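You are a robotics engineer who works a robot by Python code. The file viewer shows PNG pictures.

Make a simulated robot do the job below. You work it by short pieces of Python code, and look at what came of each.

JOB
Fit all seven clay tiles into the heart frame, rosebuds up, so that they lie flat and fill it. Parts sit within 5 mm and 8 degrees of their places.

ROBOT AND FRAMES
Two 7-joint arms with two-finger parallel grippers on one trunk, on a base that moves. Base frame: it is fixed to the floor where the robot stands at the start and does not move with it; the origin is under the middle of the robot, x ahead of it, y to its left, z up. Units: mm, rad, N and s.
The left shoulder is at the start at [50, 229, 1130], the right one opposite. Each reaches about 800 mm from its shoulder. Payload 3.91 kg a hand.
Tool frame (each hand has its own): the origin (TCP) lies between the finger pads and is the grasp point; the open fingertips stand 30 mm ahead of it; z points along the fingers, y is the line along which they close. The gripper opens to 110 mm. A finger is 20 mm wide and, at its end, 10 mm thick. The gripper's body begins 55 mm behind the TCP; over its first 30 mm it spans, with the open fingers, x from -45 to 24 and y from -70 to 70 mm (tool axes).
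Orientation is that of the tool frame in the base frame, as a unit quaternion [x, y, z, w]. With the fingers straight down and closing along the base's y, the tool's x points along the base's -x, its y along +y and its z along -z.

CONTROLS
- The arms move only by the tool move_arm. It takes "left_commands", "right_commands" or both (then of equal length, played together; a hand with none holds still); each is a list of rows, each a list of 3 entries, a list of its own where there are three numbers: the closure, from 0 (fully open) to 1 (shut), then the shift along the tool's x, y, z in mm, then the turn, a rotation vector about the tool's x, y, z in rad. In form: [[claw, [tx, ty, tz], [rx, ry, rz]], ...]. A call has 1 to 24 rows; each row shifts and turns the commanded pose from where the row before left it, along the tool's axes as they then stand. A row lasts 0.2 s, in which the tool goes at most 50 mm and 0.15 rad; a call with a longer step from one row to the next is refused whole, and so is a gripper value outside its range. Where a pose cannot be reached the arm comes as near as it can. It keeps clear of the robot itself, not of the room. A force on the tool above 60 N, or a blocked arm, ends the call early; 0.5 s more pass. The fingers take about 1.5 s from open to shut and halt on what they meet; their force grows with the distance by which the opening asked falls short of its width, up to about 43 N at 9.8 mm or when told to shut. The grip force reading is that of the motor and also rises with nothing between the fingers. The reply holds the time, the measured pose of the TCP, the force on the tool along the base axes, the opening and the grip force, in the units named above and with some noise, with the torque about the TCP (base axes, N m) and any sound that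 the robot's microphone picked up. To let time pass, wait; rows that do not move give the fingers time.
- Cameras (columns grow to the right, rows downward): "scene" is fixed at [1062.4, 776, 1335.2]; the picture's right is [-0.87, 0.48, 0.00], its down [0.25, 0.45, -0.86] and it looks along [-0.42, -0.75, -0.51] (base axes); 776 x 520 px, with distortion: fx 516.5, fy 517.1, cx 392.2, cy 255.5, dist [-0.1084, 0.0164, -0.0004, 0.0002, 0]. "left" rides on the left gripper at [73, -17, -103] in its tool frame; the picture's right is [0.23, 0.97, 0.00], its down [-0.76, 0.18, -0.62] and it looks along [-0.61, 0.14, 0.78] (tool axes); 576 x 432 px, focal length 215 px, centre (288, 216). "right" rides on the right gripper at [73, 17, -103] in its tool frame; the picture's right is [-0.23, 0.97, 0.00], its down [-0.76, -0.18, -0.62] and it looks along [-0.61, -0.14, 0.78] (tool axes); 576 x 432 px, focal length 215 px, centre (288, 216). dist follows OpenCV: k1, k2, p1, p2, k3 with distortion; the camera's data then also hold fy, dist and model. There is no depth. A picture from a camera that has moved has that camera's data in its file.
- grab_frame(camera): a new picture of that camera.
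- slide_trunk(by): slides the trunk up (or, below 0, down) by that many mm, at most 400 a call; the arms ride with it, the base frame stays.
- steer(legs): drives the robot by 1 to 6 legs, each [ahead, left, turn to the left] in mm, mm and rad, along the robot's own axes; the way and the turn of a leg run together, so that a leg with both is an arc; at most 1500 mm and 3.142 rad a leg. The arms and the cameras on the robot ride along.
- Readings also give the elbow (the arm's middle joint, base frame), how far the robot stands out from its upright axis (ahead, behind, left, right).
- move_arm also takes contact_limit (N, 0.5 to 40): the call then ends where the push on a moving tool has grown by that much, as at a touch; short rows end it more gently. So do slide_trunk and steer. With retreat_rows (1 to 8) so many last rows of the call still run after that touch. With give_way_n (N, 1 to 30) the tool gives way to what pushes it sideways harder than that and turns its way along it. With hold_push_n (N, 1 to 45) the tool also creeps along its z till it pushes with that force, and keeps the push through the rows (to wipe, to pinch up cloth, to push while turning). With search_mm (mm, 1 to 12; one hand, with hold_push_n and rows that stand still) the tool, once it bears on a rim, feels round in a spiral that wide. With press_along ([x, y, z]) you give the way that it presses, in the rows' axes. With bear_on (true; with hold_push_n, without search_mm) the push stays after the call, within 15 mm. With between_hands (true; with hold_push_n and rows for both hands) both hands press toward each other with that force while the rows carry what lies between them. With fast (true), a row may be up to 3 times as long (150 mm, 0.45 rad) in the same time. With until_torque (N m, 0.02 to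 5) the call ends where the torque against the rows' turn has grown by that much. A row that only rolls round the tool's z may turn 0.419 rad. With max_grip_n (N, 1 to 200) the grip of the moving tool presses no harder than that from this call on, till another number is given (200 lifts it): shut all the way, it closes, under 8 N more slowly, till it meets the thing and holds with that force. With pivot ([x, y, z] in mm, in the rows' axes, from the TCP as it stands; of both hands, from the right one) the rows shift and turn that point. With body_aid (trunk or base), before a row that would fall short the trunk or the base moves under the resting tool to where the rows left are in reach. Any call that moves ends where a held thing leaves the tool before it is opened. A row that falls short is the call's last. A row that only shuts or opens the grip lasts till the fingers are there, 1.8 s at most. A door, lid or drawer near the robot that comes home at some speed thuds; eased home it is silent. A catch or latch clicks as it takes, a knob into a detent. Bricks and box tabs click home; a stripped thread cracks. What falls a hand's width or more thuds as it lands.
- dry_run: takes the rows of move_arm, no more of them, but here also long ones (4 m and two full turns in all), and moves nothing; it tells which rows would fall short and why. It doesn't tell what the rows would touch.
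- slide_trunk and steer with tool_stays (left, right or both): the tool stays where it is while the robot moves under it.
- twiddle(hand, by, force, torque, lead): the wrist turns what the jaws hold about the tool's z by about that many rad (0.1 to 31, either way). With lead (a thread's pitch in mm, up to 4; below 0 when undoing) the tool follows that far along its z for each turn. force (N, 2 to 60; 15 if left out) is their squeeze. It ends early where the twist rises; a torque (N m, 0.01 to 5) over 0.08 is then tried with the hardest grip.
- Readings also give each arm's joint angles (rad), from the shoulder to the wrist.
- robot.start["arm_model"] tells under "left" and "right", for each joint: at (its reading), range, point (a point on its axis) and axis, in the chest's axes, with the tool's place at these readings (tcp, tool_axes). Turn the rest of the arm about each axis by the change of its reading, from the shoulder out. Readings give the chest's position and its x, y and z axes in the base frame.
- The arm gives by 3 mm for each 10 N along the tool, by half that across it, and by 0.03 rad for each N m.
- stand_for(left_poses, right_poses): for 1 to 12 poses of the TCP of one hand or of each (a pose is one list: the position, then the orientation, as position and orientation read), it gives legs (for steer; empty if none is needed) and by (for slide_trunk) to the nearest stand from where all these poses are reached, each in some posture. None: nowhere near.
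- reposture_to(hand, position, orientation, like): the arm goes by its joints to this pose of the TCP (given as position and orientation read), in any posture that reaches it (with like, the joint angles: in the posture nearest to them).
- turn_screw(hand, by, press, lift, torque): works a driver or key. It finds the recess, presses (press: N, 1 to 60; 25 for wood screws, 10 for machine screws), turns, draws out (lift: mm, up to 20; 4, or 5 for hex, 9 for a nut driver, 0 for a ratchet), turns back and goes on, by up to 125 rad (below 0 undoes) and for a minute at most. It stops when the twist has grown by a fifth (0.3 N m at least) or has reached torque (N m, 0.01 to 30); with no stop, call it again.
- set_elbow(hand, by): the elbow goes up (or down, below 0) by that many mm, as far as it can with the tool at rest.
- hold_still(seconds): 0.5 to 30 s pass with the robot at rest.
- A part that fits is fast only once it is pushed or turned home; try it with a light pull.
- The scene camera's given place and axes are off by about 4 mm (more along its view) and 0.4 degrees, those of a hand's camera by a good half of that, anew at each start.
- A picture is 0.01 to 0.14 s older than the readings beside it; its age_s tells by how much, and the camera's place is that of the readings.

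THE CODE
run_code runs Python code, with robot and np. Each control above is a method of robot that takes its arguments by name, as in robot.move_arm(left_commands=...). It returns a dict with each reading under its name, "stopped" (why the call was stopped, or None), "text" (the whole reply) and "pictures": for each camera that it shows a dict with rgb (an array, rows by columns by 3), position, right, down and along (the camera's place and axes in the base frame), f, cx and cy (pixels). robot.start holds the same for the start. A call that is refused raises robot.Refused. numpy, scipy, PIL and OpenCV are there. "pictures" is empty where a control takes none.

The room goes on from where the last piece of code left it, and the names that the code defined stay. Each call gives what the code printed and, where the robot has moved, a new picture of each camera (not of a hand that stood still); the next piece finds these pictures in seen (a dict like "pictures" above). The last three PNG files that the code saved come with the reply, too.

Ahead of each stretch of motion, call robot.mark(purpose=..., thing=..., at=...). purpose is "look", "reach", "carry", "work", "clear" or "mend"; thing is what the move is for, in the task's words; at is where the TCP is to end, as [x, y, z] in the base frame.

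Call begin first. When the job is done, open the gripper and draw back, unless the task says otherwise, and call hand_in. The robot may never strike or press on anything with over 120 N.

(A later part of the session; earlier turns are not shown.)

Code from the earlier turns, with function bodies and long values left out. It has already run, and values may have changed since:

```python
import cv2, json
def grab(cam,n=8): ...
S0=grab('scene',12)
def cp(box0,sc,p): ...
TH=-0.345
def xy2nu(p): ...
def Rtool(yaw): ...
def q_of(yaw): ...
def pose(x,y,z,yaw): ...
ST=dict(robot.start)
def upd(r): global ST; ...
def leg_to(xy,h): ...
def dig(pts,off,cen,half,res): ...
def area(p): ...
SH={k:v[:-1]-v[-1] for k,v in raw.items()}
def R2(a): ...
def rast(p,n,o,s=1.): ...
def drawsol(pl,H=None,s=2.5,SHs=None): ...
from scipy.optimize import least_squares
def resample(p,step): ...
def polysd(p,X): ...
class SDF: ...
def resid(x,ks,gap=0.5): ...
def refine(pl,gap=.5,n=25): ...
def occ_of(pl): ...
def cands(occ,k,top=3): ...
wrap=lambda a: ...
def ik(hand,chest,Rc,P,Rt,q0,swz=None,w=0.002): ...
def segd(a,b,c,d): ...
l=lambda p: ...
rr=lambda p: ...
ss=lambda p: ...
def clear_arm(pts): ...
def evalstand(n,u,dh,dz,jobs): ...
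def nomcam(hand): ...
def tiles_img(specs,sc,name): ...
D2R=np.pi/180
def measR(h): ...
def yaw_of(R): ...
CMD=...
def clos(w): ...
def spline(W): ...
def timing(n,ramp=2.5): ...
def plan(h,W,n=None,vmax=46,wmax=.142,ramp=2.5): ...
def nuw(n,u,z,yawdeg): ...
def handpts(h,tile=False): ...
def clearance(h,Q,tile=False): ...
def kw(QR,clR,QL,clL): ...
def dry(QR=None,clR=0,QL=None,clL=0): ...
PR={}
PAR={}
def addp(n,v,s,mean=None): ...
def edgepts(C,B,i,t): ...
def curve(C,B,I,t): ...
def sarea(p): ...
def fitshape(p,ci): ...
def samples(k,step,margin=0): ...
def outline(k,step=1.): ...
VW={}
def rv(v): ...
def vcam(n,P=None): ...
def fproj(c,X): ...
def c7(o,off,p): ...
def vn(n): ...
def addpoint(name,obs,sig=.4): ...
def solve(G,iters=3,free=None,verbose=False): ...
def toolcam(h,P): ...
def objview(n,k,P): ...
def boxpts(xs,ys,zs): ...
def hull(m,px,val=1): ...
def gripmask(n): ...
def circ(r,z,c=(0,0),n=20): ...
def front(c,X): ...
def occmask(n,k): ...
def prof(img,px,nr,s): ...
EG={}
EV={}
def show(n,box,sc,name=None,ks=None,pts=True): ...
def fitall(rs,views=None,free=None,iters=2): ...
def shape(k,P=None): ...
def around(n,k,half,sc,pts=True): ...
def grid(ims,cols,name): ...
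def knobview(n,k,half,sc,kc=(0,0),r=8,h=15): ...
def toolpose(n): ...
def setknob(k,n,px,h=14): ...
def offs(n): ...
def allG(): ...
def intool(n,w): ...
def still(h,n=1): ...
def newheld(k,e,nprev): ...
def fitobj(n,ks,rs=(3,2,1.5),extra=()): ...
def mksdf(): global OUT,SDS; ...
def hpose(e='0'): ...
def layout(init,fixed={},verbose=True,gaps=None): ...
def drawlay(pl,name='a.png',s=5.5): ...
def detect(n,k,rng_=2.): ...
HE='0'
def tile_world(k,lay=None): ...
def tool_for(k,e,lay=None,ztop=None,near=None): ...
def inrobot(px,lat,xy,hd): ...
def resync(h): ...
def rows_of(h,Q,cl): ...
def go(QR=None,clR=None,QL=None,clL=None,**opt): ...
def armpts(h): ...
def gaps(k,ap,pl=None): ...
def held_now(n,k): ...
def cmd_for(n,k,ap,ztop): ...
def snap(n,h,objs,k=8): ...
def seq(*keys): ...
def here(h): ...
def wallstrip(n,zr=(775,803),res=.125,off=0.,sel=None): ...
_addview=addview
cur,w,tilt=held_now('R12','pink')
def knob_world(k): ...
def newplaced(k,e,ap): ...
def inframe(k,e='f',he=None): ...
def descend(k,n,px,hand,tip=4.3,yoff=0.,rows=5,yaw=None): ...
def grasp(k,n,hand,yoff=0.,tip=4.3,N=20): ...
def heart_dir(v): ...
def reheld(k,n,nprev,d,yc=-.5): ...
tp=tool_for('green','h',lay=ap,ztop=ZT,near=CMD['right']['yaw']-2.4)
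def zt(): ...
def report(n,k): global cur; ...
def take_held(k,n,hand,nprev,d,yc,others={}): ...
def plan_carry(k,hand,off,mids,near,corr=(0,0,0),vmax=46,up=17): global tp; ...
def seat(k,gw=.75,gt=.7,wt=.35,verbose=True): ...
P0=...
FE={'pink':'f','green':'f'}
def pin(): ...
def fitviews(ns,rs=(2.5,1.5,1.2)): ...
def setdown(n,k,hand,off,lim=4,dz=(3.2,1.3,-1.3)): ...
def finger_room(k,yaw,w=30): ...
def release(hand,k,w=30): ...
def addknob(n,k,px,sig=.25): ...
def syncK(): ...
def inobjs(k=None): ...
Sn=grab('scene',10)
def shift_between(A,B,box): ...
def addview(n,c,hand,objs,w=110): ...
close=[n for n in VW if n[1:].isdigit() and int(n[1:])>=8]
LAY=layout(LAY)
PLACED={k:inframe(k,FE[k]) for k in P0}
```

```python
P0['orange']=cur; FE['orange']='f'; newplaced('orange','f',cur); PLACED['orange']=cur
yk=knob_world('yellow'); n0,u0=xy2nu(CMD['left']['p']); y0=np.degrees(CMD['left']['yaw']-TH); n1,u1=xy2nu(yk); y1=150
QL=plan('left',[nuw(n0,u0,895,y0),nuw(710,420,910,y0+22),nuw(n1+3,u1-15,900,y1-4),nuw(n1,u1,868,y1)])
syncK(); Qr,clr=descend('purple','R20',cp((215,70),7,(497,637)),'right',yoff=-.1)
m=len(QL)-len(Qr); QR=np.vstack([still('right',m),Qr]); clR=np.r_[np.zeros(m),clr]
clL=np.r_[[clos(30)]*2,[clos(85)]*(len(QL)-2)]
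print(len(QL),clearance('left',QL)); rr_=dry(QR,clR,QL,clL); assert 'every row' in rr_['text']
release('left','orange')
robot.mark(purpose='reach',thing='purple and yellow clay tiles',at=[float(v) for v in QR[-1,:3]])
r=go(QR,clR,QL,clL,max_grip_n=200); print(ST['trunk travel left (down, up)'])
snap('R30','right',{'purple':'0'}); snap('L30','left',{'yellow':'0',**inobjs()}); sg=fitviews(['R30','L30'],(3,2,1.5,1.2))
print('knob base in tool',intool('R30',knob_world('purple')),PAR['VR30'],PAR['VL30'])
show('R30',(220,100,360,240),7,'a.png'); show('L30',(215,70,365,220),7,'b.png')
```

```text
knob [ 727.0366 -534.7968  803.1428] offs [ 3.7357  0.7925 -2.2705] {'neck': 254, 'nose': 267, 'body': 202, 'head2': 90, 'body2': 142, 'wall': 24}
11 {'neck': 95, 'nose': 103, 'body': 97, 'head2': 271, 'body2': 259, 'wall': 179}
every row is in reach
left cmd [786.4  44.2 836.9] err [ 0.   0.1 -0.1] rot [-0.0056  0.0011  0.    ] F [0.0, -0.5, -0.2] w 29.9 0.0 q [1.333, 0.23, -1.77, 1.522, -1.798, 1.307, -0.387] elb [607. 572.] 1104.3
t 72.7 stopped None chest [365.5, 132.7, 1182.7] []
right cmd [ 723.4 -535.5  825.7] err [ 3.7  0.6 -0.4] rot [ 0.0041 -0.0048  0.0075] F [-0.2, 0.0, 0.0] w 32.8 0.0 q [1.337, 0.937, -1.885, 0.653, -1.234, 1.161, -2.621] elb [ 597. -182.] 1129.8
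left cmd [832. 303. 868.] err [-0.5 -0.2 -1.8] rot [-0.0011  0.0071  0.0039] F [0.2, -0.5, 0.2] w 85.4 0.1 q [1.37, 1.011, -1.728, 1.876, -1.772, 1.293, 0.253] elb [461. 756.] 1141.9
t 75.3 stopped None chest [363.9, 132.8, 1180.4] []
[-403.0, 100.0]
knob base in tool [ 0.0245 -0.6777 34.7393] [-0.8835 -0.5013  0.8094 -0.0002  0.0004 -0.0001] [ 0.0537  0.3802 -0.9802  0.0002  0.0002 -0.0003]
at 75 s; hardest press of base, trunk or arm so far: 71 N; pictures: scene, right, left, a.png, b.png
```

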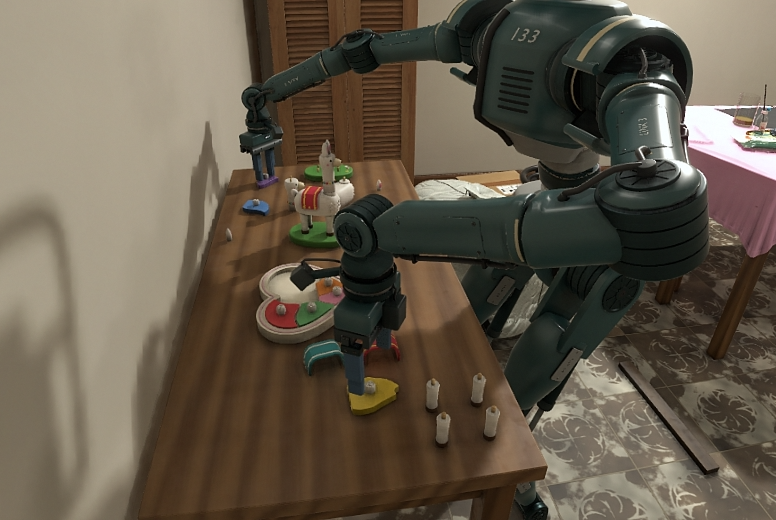

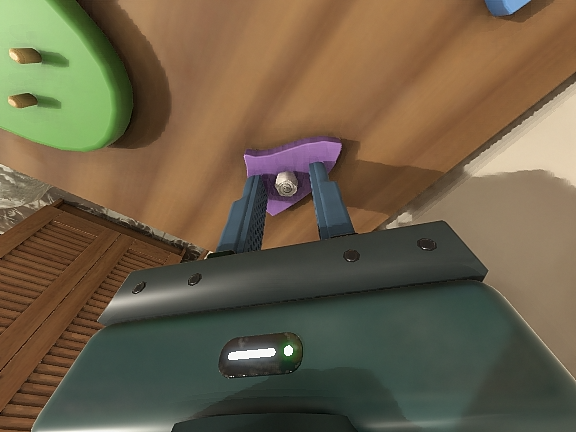

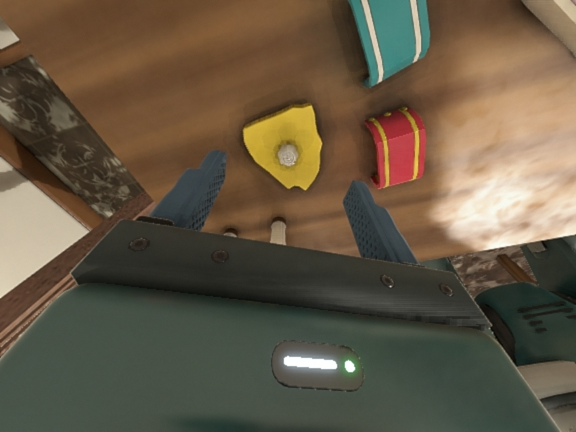

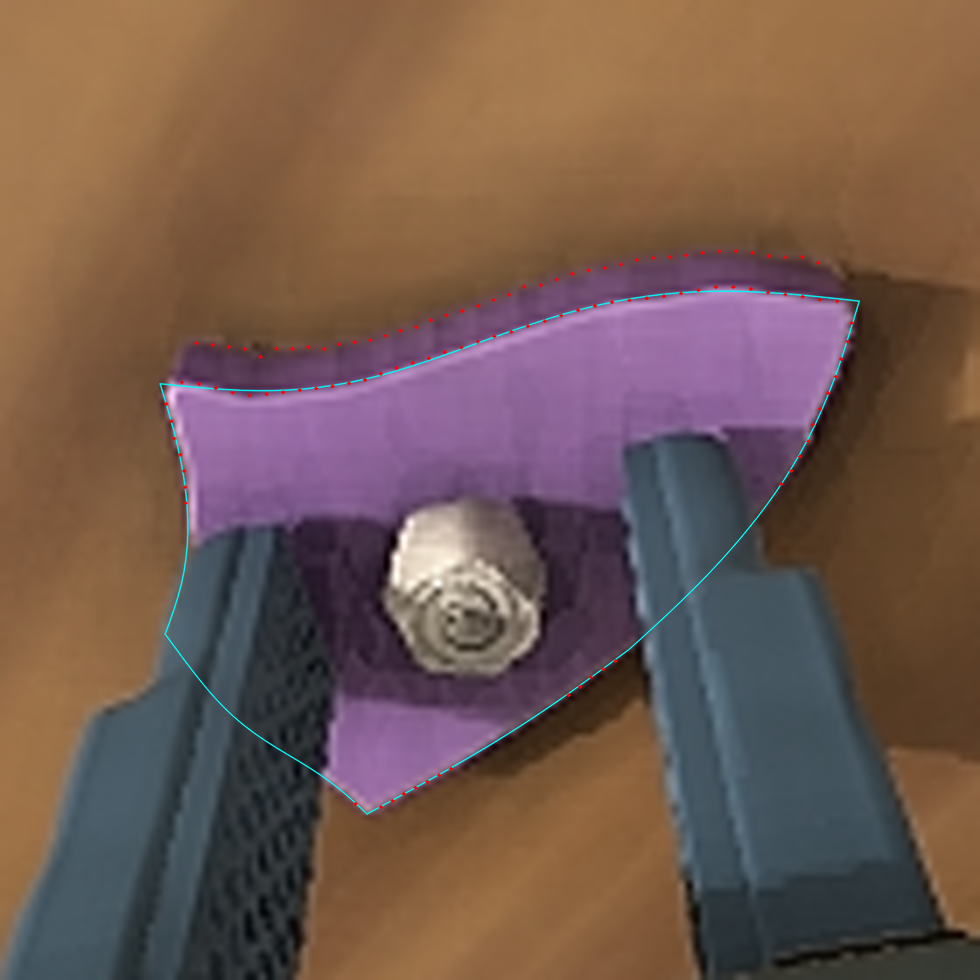

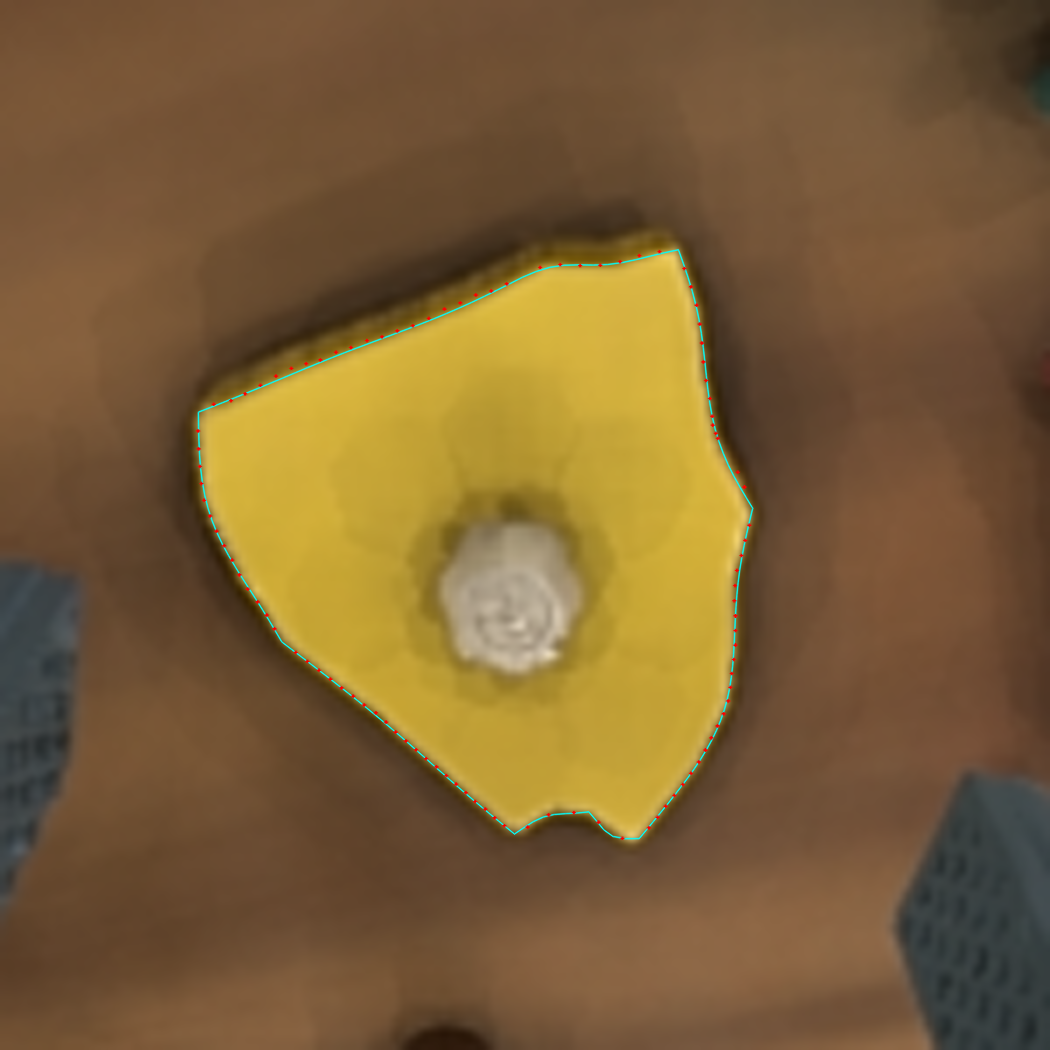

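```python
addknob('R30','purple',cp((220,100),7,(465,624)),.3); addknob('L30','yellow',cp((215,70),7,(514,617)),.3); solve(allG(),2); syncK()
d=grasp('purple','R30','right',yoff=-.2)
take_held('purple','R31','right','R30',d,-.1)
mksdf(); LAY=layout(LAY); PLACED={k:inframe(k,FE[k]) for k in P0}
for k in PLACED: print(k,np.degrees(wrap(PLACED[k][0]-LAY[k][0])).round(2),(PLACED[k][1]-LAY[k][1]).round(2))
ap=seat('purple',gw=.9,wt=.5)
gaps('purple',(ap[0],ap[1]+[2.5,1.]))
QR=plan_carry('purple','right',[2.5,1.],[90,(845,-150,1010,.2),(825,40,1060,.5),(790,220,1050,.88)],-2,up=95,corr=(1.5,1,0))
dry(QR,1.); print(finger_room('purple',tp[3]))
show('R31',(220,100,360,240),7,'a.png')
```

```text
correct by [0. 0. 0.]
right cmd [ 723.4 -535.5  825.7] err [ 3.7  0.2 -0.5] rot [ 0.0041 -0.0048  0.0075] F [0.2, 0.1, 1.0] w 13.9 16.8 q [1.337, 0.937, -1.885, 0.653, -1.234, 1.159, -2.621] elb [ 597. -182.] 1129.8
t 76.9 stopped None chest [363.9, 132.7, 1180.4] []
in hand prior [-1.4934 -2.2932 34.6837 -0.0046 -0.0042  1.0723] 
        fit [-1.4004 -2.3653 34.6678 -0.0043 -0.0039  1.0735]
gaps wall,tile [1.4464 1.1596]
   ('red', 'wall') min 0.8 mean 1.3 max 1.7
   ('red', 'yellow') min 0.8 mean 1.0 max 1.2
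   ('green', 'wall') min 1.2 mean 1.4 max 1.6
   ('green', 'red') min 1.0 mean 1.2 max 1.3
   ('green', 'yellow') min 1.0 mean 1.1 max 1.1
   ('green', np.str_('pink')) min 1.1 mean 1.2 max 1.4
   ('yellow', 'wall') min -0.4 mean 0.6 max 1.0
   (np.str_('pink'), 'wall') min 1.3 mean 1.7 max 2.3
   (np.str_('pink'), 'yellow') min 1.3 mean 1.3 max 1.4
   (np.str_('blue'), 'wall') min 0.4 mean 1.7 max 2.6
   (np.str_('blue'), 'yellow') min 1.0 mean 1.1 max 1.6
   (np.str_('blue'), np.str_('purple')) min 1.0 mean 1.3 max 1.6
   (np.str_('purple'), 'wall') min 1.1 mean 1.5 max 1.6
   (np.str_('purple'), 'yellow') min 0.6 mean 0.9 max 1.1
   (np.str_('orange'), 'wall') min 1.3 mean 1.4 max 1.5
   (np.str_('orange'), 'yellow') min 0.4 mean 1.0 max 1.2
   (np.str_('orange'), np.str_('pink')) min 0.8 mean 1.3 max 1.9
   (np.str_('orange'), np.str_('purple')) min 1.2 mean 1.4 max 1.6
pink -0.56 [0.03 0.02]
green 0.27 [-0.73 -0.68]
red 0.88 [1.01 0.54]
orange -0.87 [-1.84  0.63]
purple seat vs nominal [-2.04  0.7 ] -1.2
   gaps: | wall 0.6/0.9/1.4 | orange 0.9/1.3/1.5
   gaps: | wall 2.1/3.0/3.6 | orange 1.4/2.4/3.1
from 861.8820899064925 -259.3376208177781 -41.99999999999999 to 764.4167448623043 262.9032984328961 -159.68122008749353
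20 {'neck': 16, 'nose': 46, 'body': 77, 'head2': 82, 'body2': 135, 'wall': 25}
every row is in reach
{'red': 88, 'green': 81, 'pink': 56, 'orange': 21}
at 77 s; hardest press of base, trunk or arm so far: 71 N; pictures: scene, right, a.png
```

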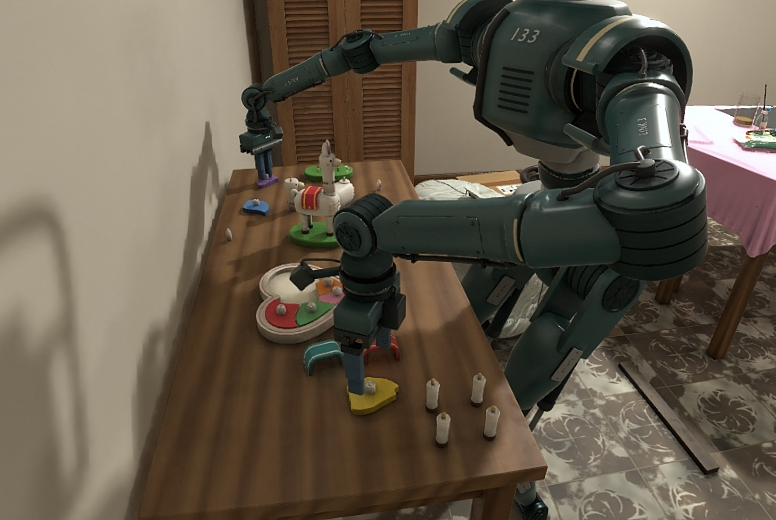

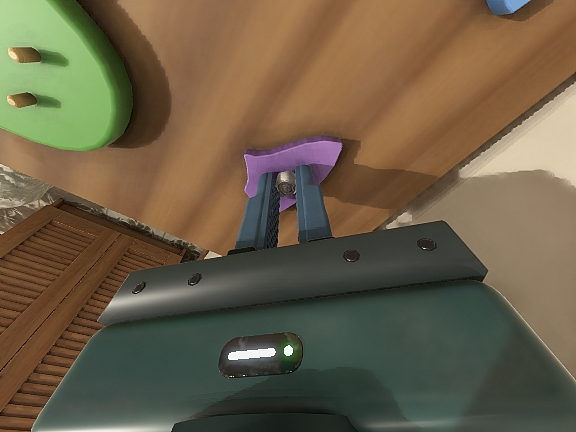

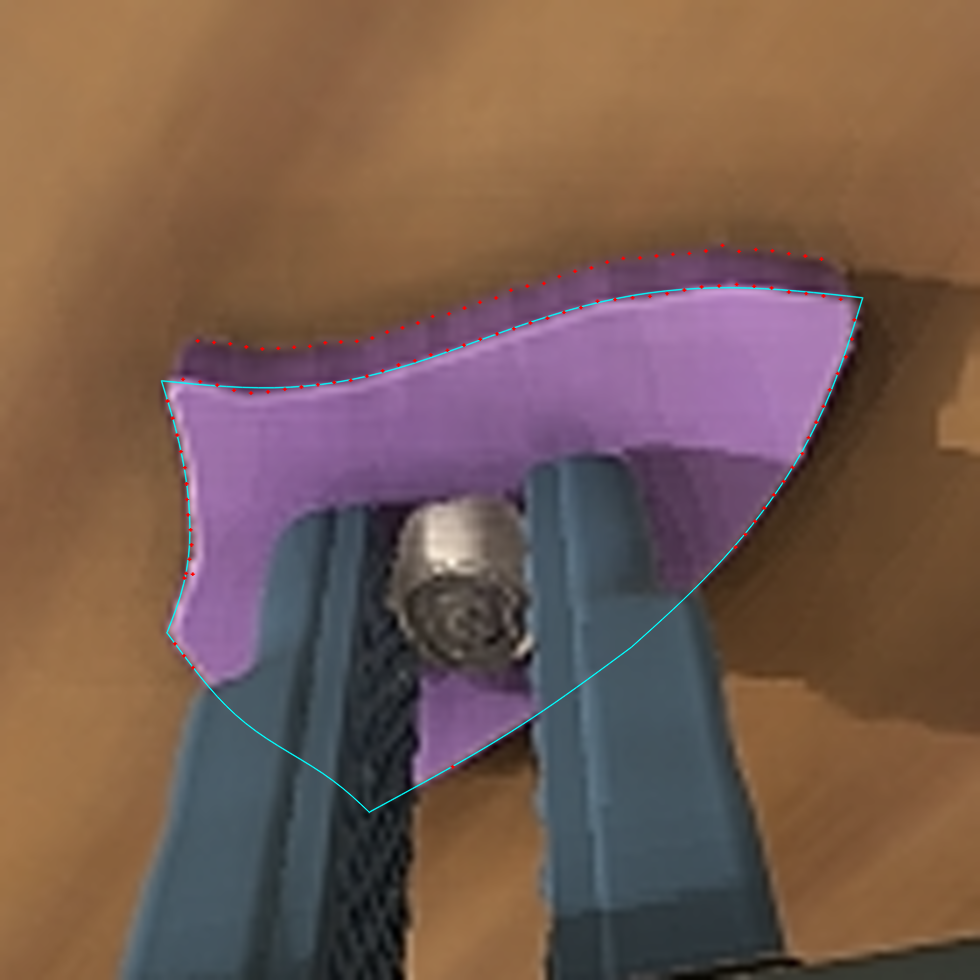

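```python
def hortho(n,z,xr,yr,res):
    c=vcam(n); ha,hp_=hpose(VW[n]['objs'].get('heart',HE))
    X,Y=np.meshgrid(np.arange(xr[1],xr[0],-res),np.arange(yr[1],yr[0],-res),indexing='ij')
    W=np.c_[X.ravel(),Y.ravel()]@R2(ha).T+hp_; uv=fproj(c,np.c_[W,np.full(len(W),z)]).astype(np.float32).reshape(X.shape+(2,))
    im=np.clip(cv2.remap(np.asarray(VW[n]['c']['rgb'],np.float32),uv[...,0],uv[...,1],cv2.INTER_CUBIC),0,255).astype(np.uint8)
    return im,lambda p:np.round(np.c_[(yr[1]-p[:,1])/res,(xr[1]-p[:,0])/res]*16).astype(np.int32)
def heart_round(r=4.5):
    o=outline('heart',.5); C,_=shape('heart'); h=o[:60]; h=h[h[:,1]>=0]
    xs=np.linspace(C[0,0],C[0,0]+20,400); dist=np.array([np.min(np.linalg.norm(h-[x,0],axis=1)) for x in xs]); xc=xs[np.argmin(abs(dist-r))]
    i=np.argmin(np.linalg.norm(h-[xc,0],axis=1)); a0=np.arctan2(h[i,1],h[i,0]-xc); a=np.linspace(2*np.pi-a0,a0,15)
    return np.vstack([np.c_[xc+r*np.cos(a),r*np.sin(a)],o[i+1:len(o)-i]])
ims=[]
for n in ('R10','R13','R19','L24','L28','L29'):
    im,f=hortho(n,PAR['zs'][2],(55,90),(-17.5,17.5),.085); cv2.polylines(im,[f(heart_round())],True,(0,255,255),1,cv2.LINE_AA,4); cv2.polylines(im,[f(OUT['yellow']@R2(LAY['yellow'][0]).T+LAY['yellow'][1])],True,(255,0,0),1,cv2.LINE_AA,4); ims.append(im)
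grid(ims,3,'a.png')
```

```text
at 77 s; hardest press of base, trunk or arm so far: 71 N; pictures: a.png
```

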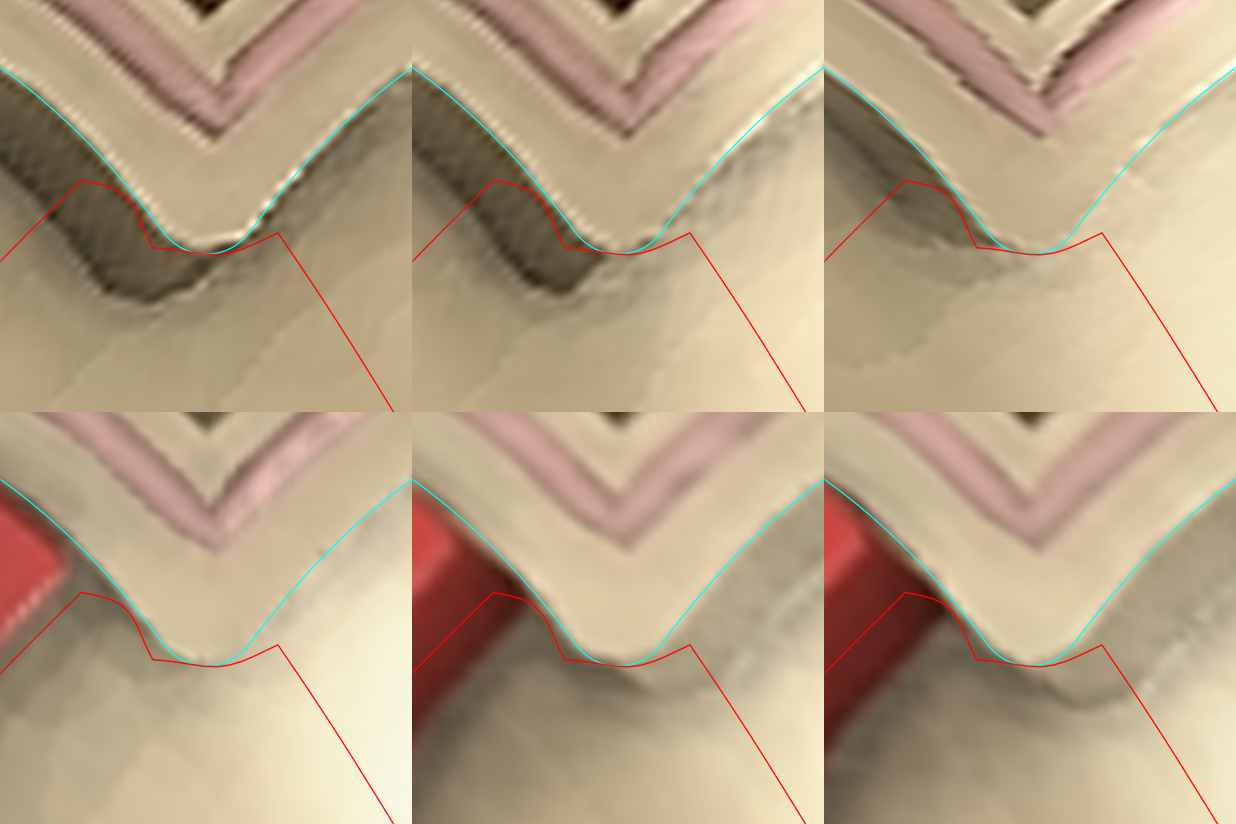

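```python
def mksdf():
    global SDS,OUT
    OUT={k:outline(k,1.) for k in SH}; OUT['heart']=heart_round(5.5)[::2]
    SDS={k:SDF(OUT[k],.5,10) for k in OUT}
mksdf(); LAY=layout(LAY,verbose=False)
def seats(ks,gy=2.2,go_=.85,verbose=True):
    S={k:curve(*shape(k),*samples(k,2.,1.5))[0] for k in ks}
    def f(x):
        pl=dict(PLACED); pl.update({k:(x[3*i]/30,x[3*i+1:3*i+3]) for i,k in enumerate(ks)}); out=[]
        for i,k in enumerate(ks):
            W=S[k]@R2(pl[k][0]).T+pl[k][1]; D=[-SDS['heart'](W)]+[SDS[j]((W-pl[j][1])@R2(pl[j][0])) for j in pl if j!=k and j!='yellow']; d=np.min(D,0)
            if k=='yellow': out+=[np.minimum(d-gy,0)*.8,np.minimum(d-1.2,0)*2]
            else: out.append(np.minimum(d-go_,0)*4)
            out.append(np.array([1.,.5,.5])*(x[3*i:3*i+3]-[LAY[k][0]*30,*LAY[k][1]]))
        return np.concatenate(out)
    x0=np.array([[LAY[k][0]*30,*LAY[k][1]] for k in ks]).ravel(); s=least_squares(f,x0,diff_step=1e-3); x=s.x
    pl={k:(x[3*i]/30,x[3*i+1:3*i+3]) for i,k in enumerate(ks)}
    if verbose:
        for k in ks: print(k,np.degrees(pl[k][0]-LAY[k][0]).round(2),(pl[k][1]-LAY[k][1]).round(2)); gaps(k,pl[k],{**PLACED,**pl})
    return pl
SE=seats(['purple','blue','yellow']); ap=SE['purple']; drawlay({**PLACED,**SE})
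gaps('purple',(ap[0],ap[1]+[2.,1.]))
QR=plan_carry('purple','right',[2.,1.],[90,(845,-150,1015,.2),(832,50,1080,.5),(803,240,1070,.88)],-2,up=95,corr=(1.5,1,0))
dry(QR,1.);
```

```text
purple 0.55 [-0.02 -0.84]
   gaps: | wall 0.5/0.9/1.0 | orange 3.1/3.9/4.3 | blue 0.8/1.7/2.5 | yellow 0.9/1.2/1.5
blue -1.14 [ 0.51 -0.15]
   gaps: | wall 0.4/1.0/1.7 | purple 0.8/1.7/2.5 | yellow 0.9/1.4/2.4
yellow 0.22 [-0.21 -0.44]
   gaps: | wall 0.9/1.1/1.6 | pink 0.9/1.0/1.2 | green 0.8/0.9/1.0 | red 1.7/2.4/3.2 | orange 2.0/2.3/2.5 | purple 0.9/1.1/1.5 | blue 0.9/1.4/2.3
   gaps: | wall 1.3/2.6/3.0 | orange 3.3/4.6/5.3
from 861.8820899064925 -259.3376208177781 -41.99999999999999 to 765.9687935717704 261.4621182510783 -157.9458949227102
20 {'neck': 35, 'nose': 68, 'body': 76, 'head2': 88, 'body2': 139, 'wall': 25}
every row is in reach
at 77 s; hardest press of base, trunk or arm so far: 71 N; pictures: scene, a.png
```

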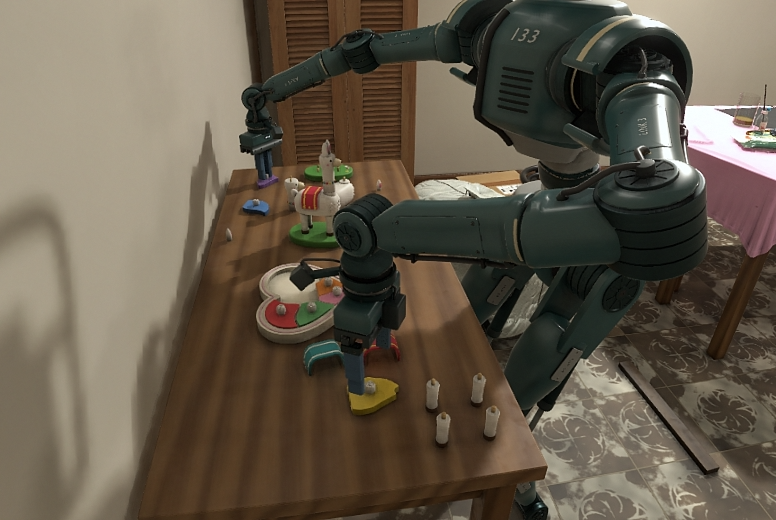

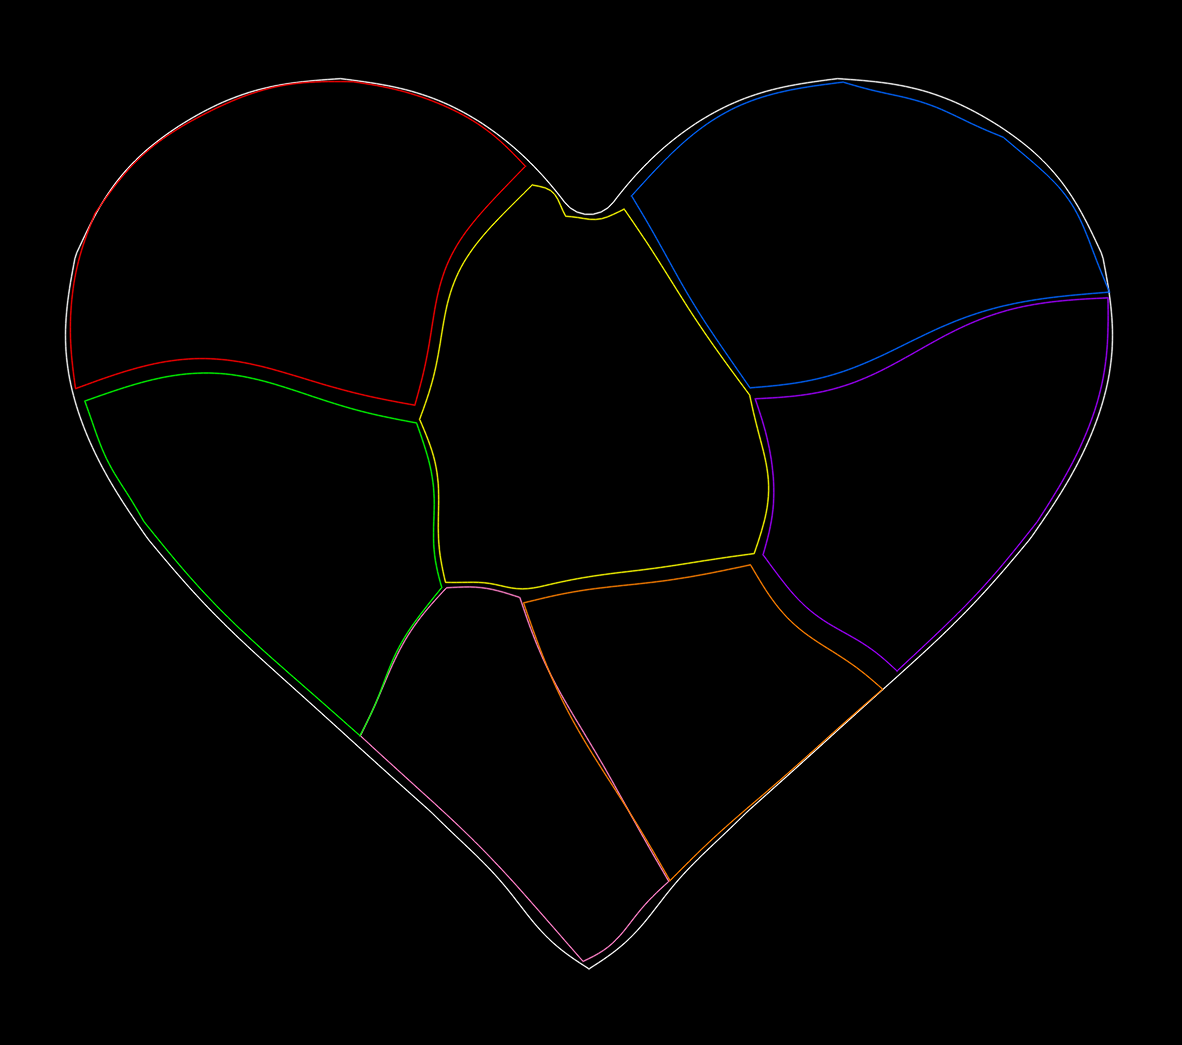

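```python
robot.mark(purpose='carry',thing='purple clay tile',at=[float(v) for v in tp[:3]])
r=go(QR,1.); print(ST['trunk travel left (down, up)'],'arm clearance',clear_arm(armpts('right')))
```

```text
right cmd [809.3 -13.  930.3] err [1.2 2.  1.9] rot [ 0.0041 -0.0039  0.0081] F [0.0, -0.1, -0.1] w 13.8 16.6 q [1.744, 0.298, -1.997, 1.576, -1.398, 1.196, 0.944] elb [684. -10.] 1229.8
t 81.4 stopped None chest [364.1, 133.2, 1183.0] []
[-403.0, 100.0] arm clearance 105.12956997842866
at 81 s; hardest press of base, trunk or arm so far: 71 N; pictures: scene, right
```

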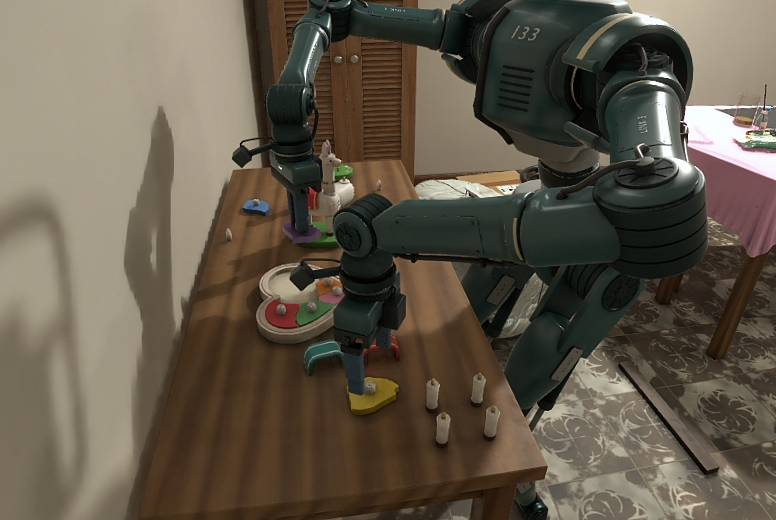

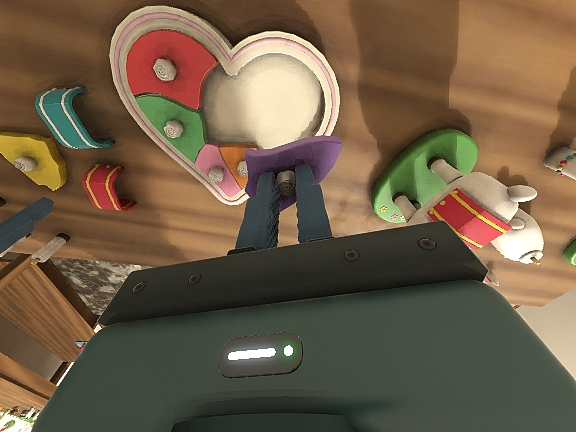

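```python
_ep=[1]
def renew(ks,sig=.8):
    _ep[0]+=1
    for k in ks:
        ap_=inframe(k,FE[k]); FE[k]='f%d'%_ep[0]; P0[k]=ap_; newplaced(k,FE[k],ap_); PS[k]=sig
PS={}
def pin():
    for k,ap_ in P0.items():
        a,p=tile_world(k,ap_); T=PAR['T'+k+FE[k]]; s=PS.get(k,.4); PR['T'+k+FE[k]]=(np.r_[p,T[2]+wrap(a-T[2])],np.array([s,s,s/40]))
renew(['pink','green'])
snap('R32','right',inobjs('purple')); sg=fitviews(['R32'],(3,2,1.5,1.2))
def placed_report():
    global PLACED
    PLACED={k:inframe(k,FE[k]) for k in P0}
    for k in PLACED: print(k,np.degrees(wrap(PLACED[k][0]-LAY[k][0])).round(2),(PLACED[k][1]-LAY[k][1]).round(2),end=''); gaps(k,PLACED[k])
placed_report(); report('R32','purple')
show('R32',(105,0,355,215),5,'a.png')
```

```text
pink -0.64 [-1.1   0.14]   gaps: | wall -0.1/0.7/1.3 | green -0.1/0.3/0.8 | orange 0.2/0.6/1.2
green 0.53 [-1.5  -0.72]   gaps: | wall 0.8/0.9/1.4 | pink -0.2/0.1/0.5 | red 3.4/3.6/3.9
red 0.95 [1.05 0.53]   gaps: | wall -0.0/0.4/0.9 | green 3.4/3.6/3.8
orange -1.7 [-1.9   0.71]   gaps: | wall -0.1/0.7/1.6 | pink -0.4/0.2/0.8
now 0.75 [2.88 0.77] over floor 96.76 tilt [ 0.0083 -0.0046 -0.    ] inhand [-1.4699 -2.2715 34.8076 -0.0045 -0.0013  1.0782] V [ 1.4936  0.6862 -0.6633 -0.0003  0.0003 -0.0001]
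   gaps: | wall 1.2/2.8/3.2 | orange 4.0/5.8/6.8
at 81 s; hardest press of base, trunk or arm so far: 71 N; pictures: a.png
```

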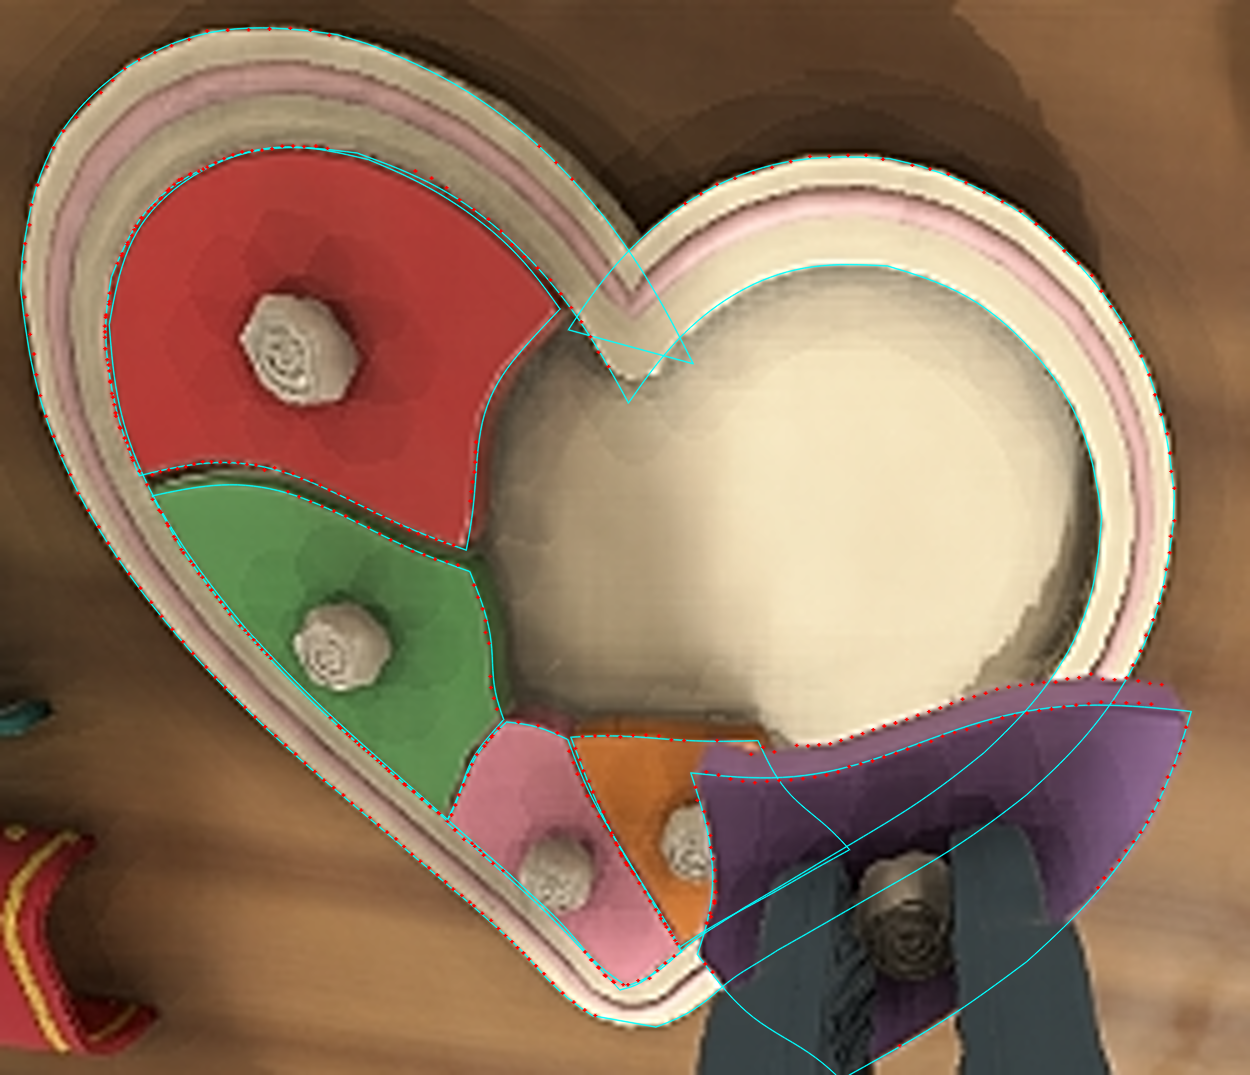

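```python
SE=seats(['purple','blue','yellow']); ap=SE['purple']
q=cmd_for('R32','purple',(ap[0],ap[1]+[1.,1.]),zt()+16)
r=go(plan('right',[[*q[:2],q[2]+35,q[3]],q],vmax=32),1.); print('arm clearance',clear_arm(armpts('right')))
snap('R33','right',inobjs('purple')); sg=fitviews(['R33'],(3,2,1.5,1.2))
placed_report(); report('R33','purple')
show('R33',(130,40,380,255),5,'a.png')
```

```text
purple 0.84 [ 0.15 -0.84]
   gaps: | wall 0.5/0.9/1.1 | orange 3.3/4.4/5.1 | blue 0.9/1.7/2.5 | yellow 1.1/1.3/1.7
blue -0.7 [0.55 0.06]
   gaps: | wall 0.5/1.0/1.7 | purple 0.8/1.6/2.4 | yellow 1.0/1.6/2.5
yellow 0.63 [-0.61 -0.4 ]
   gaps: | wall 1.4/1.5/1.7 | pink 1.4/1.6/1.9 | green 0.8/1.0/1.1 | red 1.9/2.4/3.4 | orange 1.4/1.9/2.3 | purple 0.9/1.1/1.4 | blue 1.0/1.5/2.4
right cmd [807.7 -12.2 849.6] err [0.5 1.3 0.6] rot [ 0.0021 -0.006   0.0081] F [-0.5, -0.1, -1.7] w 13.8 16.8 q [1.609, 0.257, -2.061, 1.51, -1.501, 1.089, 0.97] elb [686.   4.] 1175.3
t 82.7 stopped None chest [364.1, 134.2, 1174.3] []
arm clearance 45.20992058425453
pink -0.6 [-1.09  0.06]   gaps: | wall 0.0/0.8/1.3 | green 0.0/0.4/0.8 | orange 0.1/0.6/1.2
green 0.57 [-1.51 -0.73]   gaps: | wall 0.8/1.0/1.4 | pink -0.2/0.1/0.3 | red 3.4/3.6/3.8
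red 0.91 [1.02 0.54]   gaps: | wall 0.2/0.5/1.1 | green 3.3/3.5/3.7
orange -1.79 [-1.97  0.7 ]   gaps: | wall -0.3/0.5/1.5 | pink -0.7/-0.1/0.7
now -0.04 [-0.22  1.43] over floor 14.96 tilt [ 0.0092 -0.0082 -0.    ] inhand [-1.435  -2.2566 34.7894 -0.0044  0.0002  1.078 ] V [ 0.9249 -0.1167 -1.1547 -0.0001  0.0012  0.001 ]
   gaps: | wall 1.6/2.0/2.4 | orange 2.0/3.3/4.1
at 83 s; hardest press of base, trunk or arm so far: 71 N; pictures: scene, right, a.png
```

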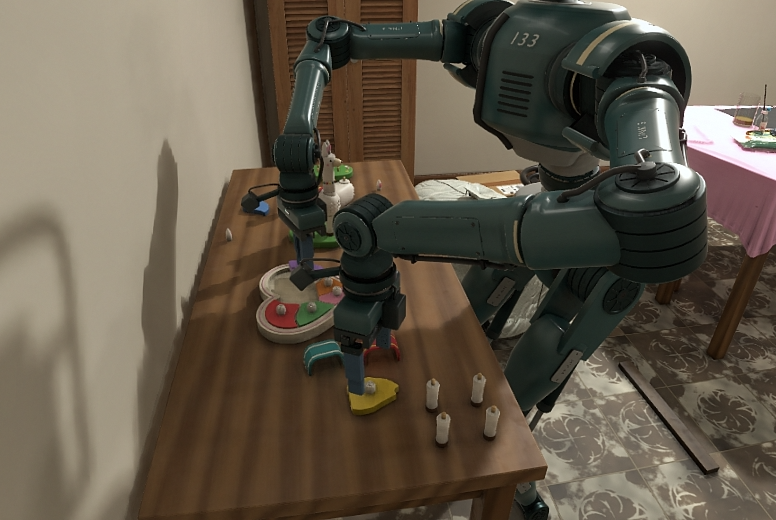

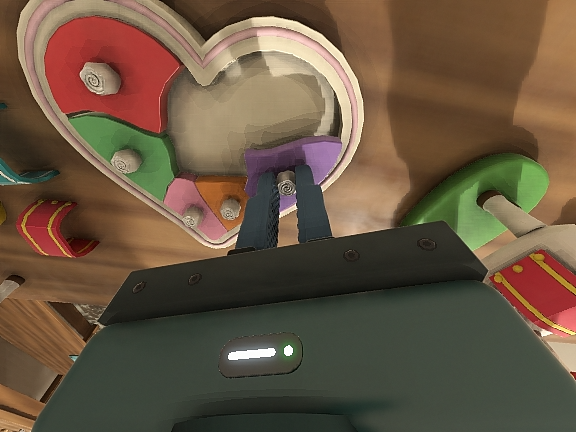

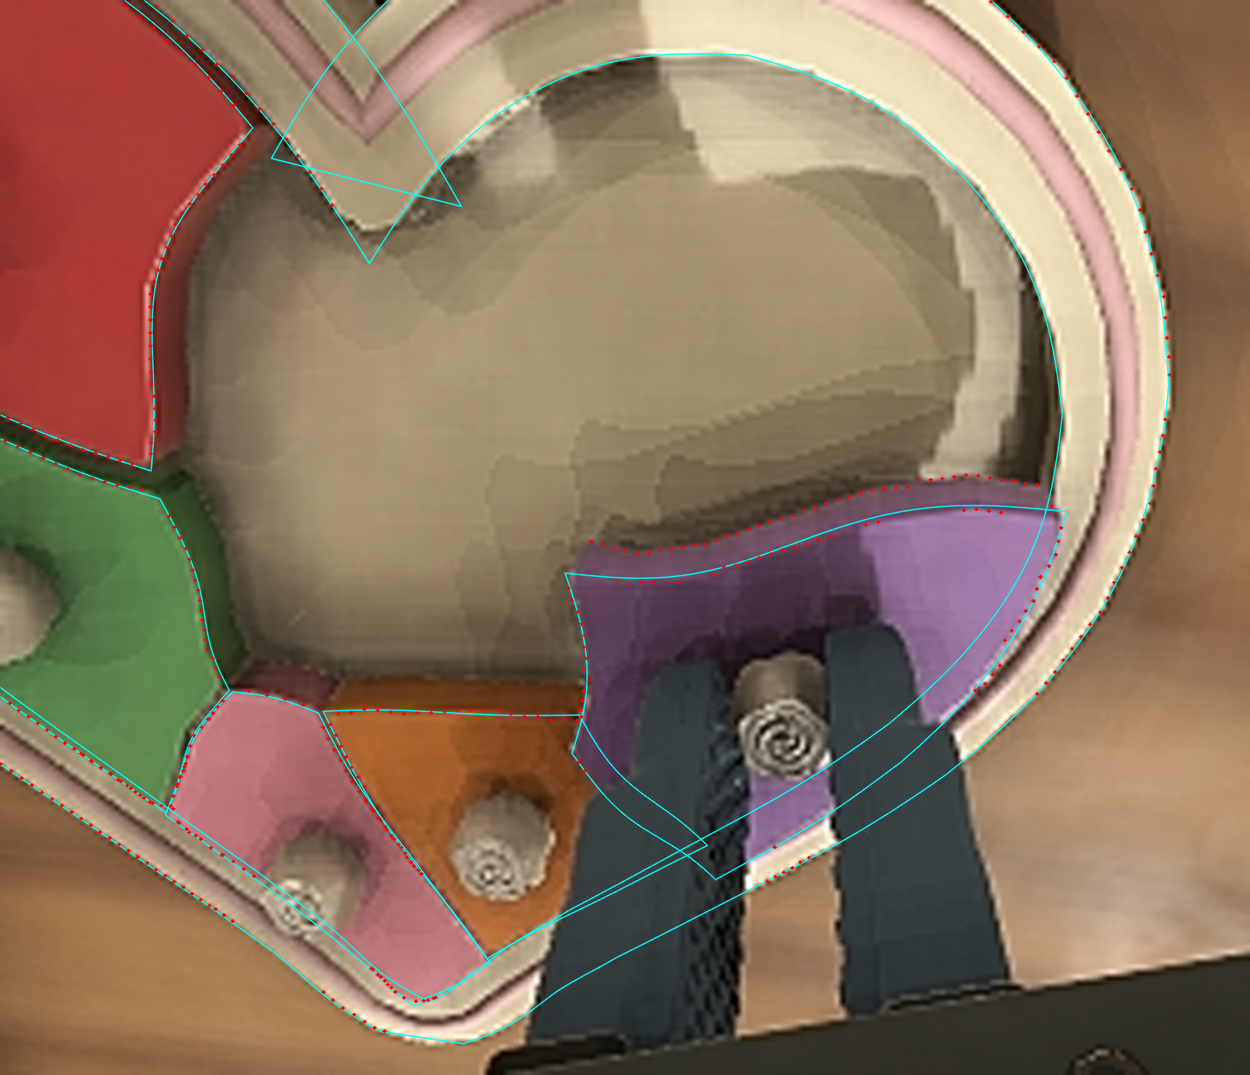

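```python
ap=(ap[0]-.2*D2R,ap[1]+[-.4,.15])
r=setdown('R33','purple','right',[.2,1.0]); print('arm clearance',clear_arm(armpts('right')))
snap('R34','right',inobjs('purple')); sg=fitviews(['R34'],(2.5,1.5,1.2))
placed_report(); report('R34','purple')
show('R34',(130,40,380,255),5,'a.png',pts=False)
```

```text
right cmd [807.1 -13.3 833.3] err [1.4 0.4 2.1] rot [ 0.0021 -0.004   0.0029] F [-0.2, 0.6, 0.5] w 13.8 16.7 q [1.581, 0.251, -2.072, 1.487, -1.518, 1.072, 0.972] elb [688.   7.] 1167.9
t 85.2 stopped stopped in row 10 (right hand): the force on the tool changed by as much as was asked; the commanded pose now lies on the row's line, as far along as the tool got chest [364.1, 134.2, 1174.2] []
arm clearance 34.97280182288439
pink -0.52 [-1.14  0.08]   gaps: | wall 0.0/0.7/1.3 | green 0.1/0.4/0.9 | orange 0.2/0.6/1.2
green 0.53 [-1.47 -0.69]   gaps: | wall 0.8/1.0/1.4 | pink -0.2/0.0/0.2 | red 3.3/3.6/3.8
red 0.92 [1.   0.59]   gaps: | wall 0.3/0.5/1.1 | green 3.3/3.5/3.7
orange -1.77 [-1.92  0.79]   gaps: | wall -0.1/0.7/1.7 | pink -0.8/-0.1/0.8
now -0.34 [ 1.62 -0.11] over floor 0.91 tilt [ 0.0084 -0.007  -0.    ] inhand [-1.4557 -2.2532 34.8426 -0.004   0.0006  1.0763] V [ 0.3041  0.2302  0.4316 -0.0002  0.0008  0.0012]
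   gaps: | wall 0.1/1.4/1.9 | orange 4.0/5.3/6.0
at 85 s; hardest press of base, trunk or arm so far: 71 N; pictures: scene, right, a.png
```

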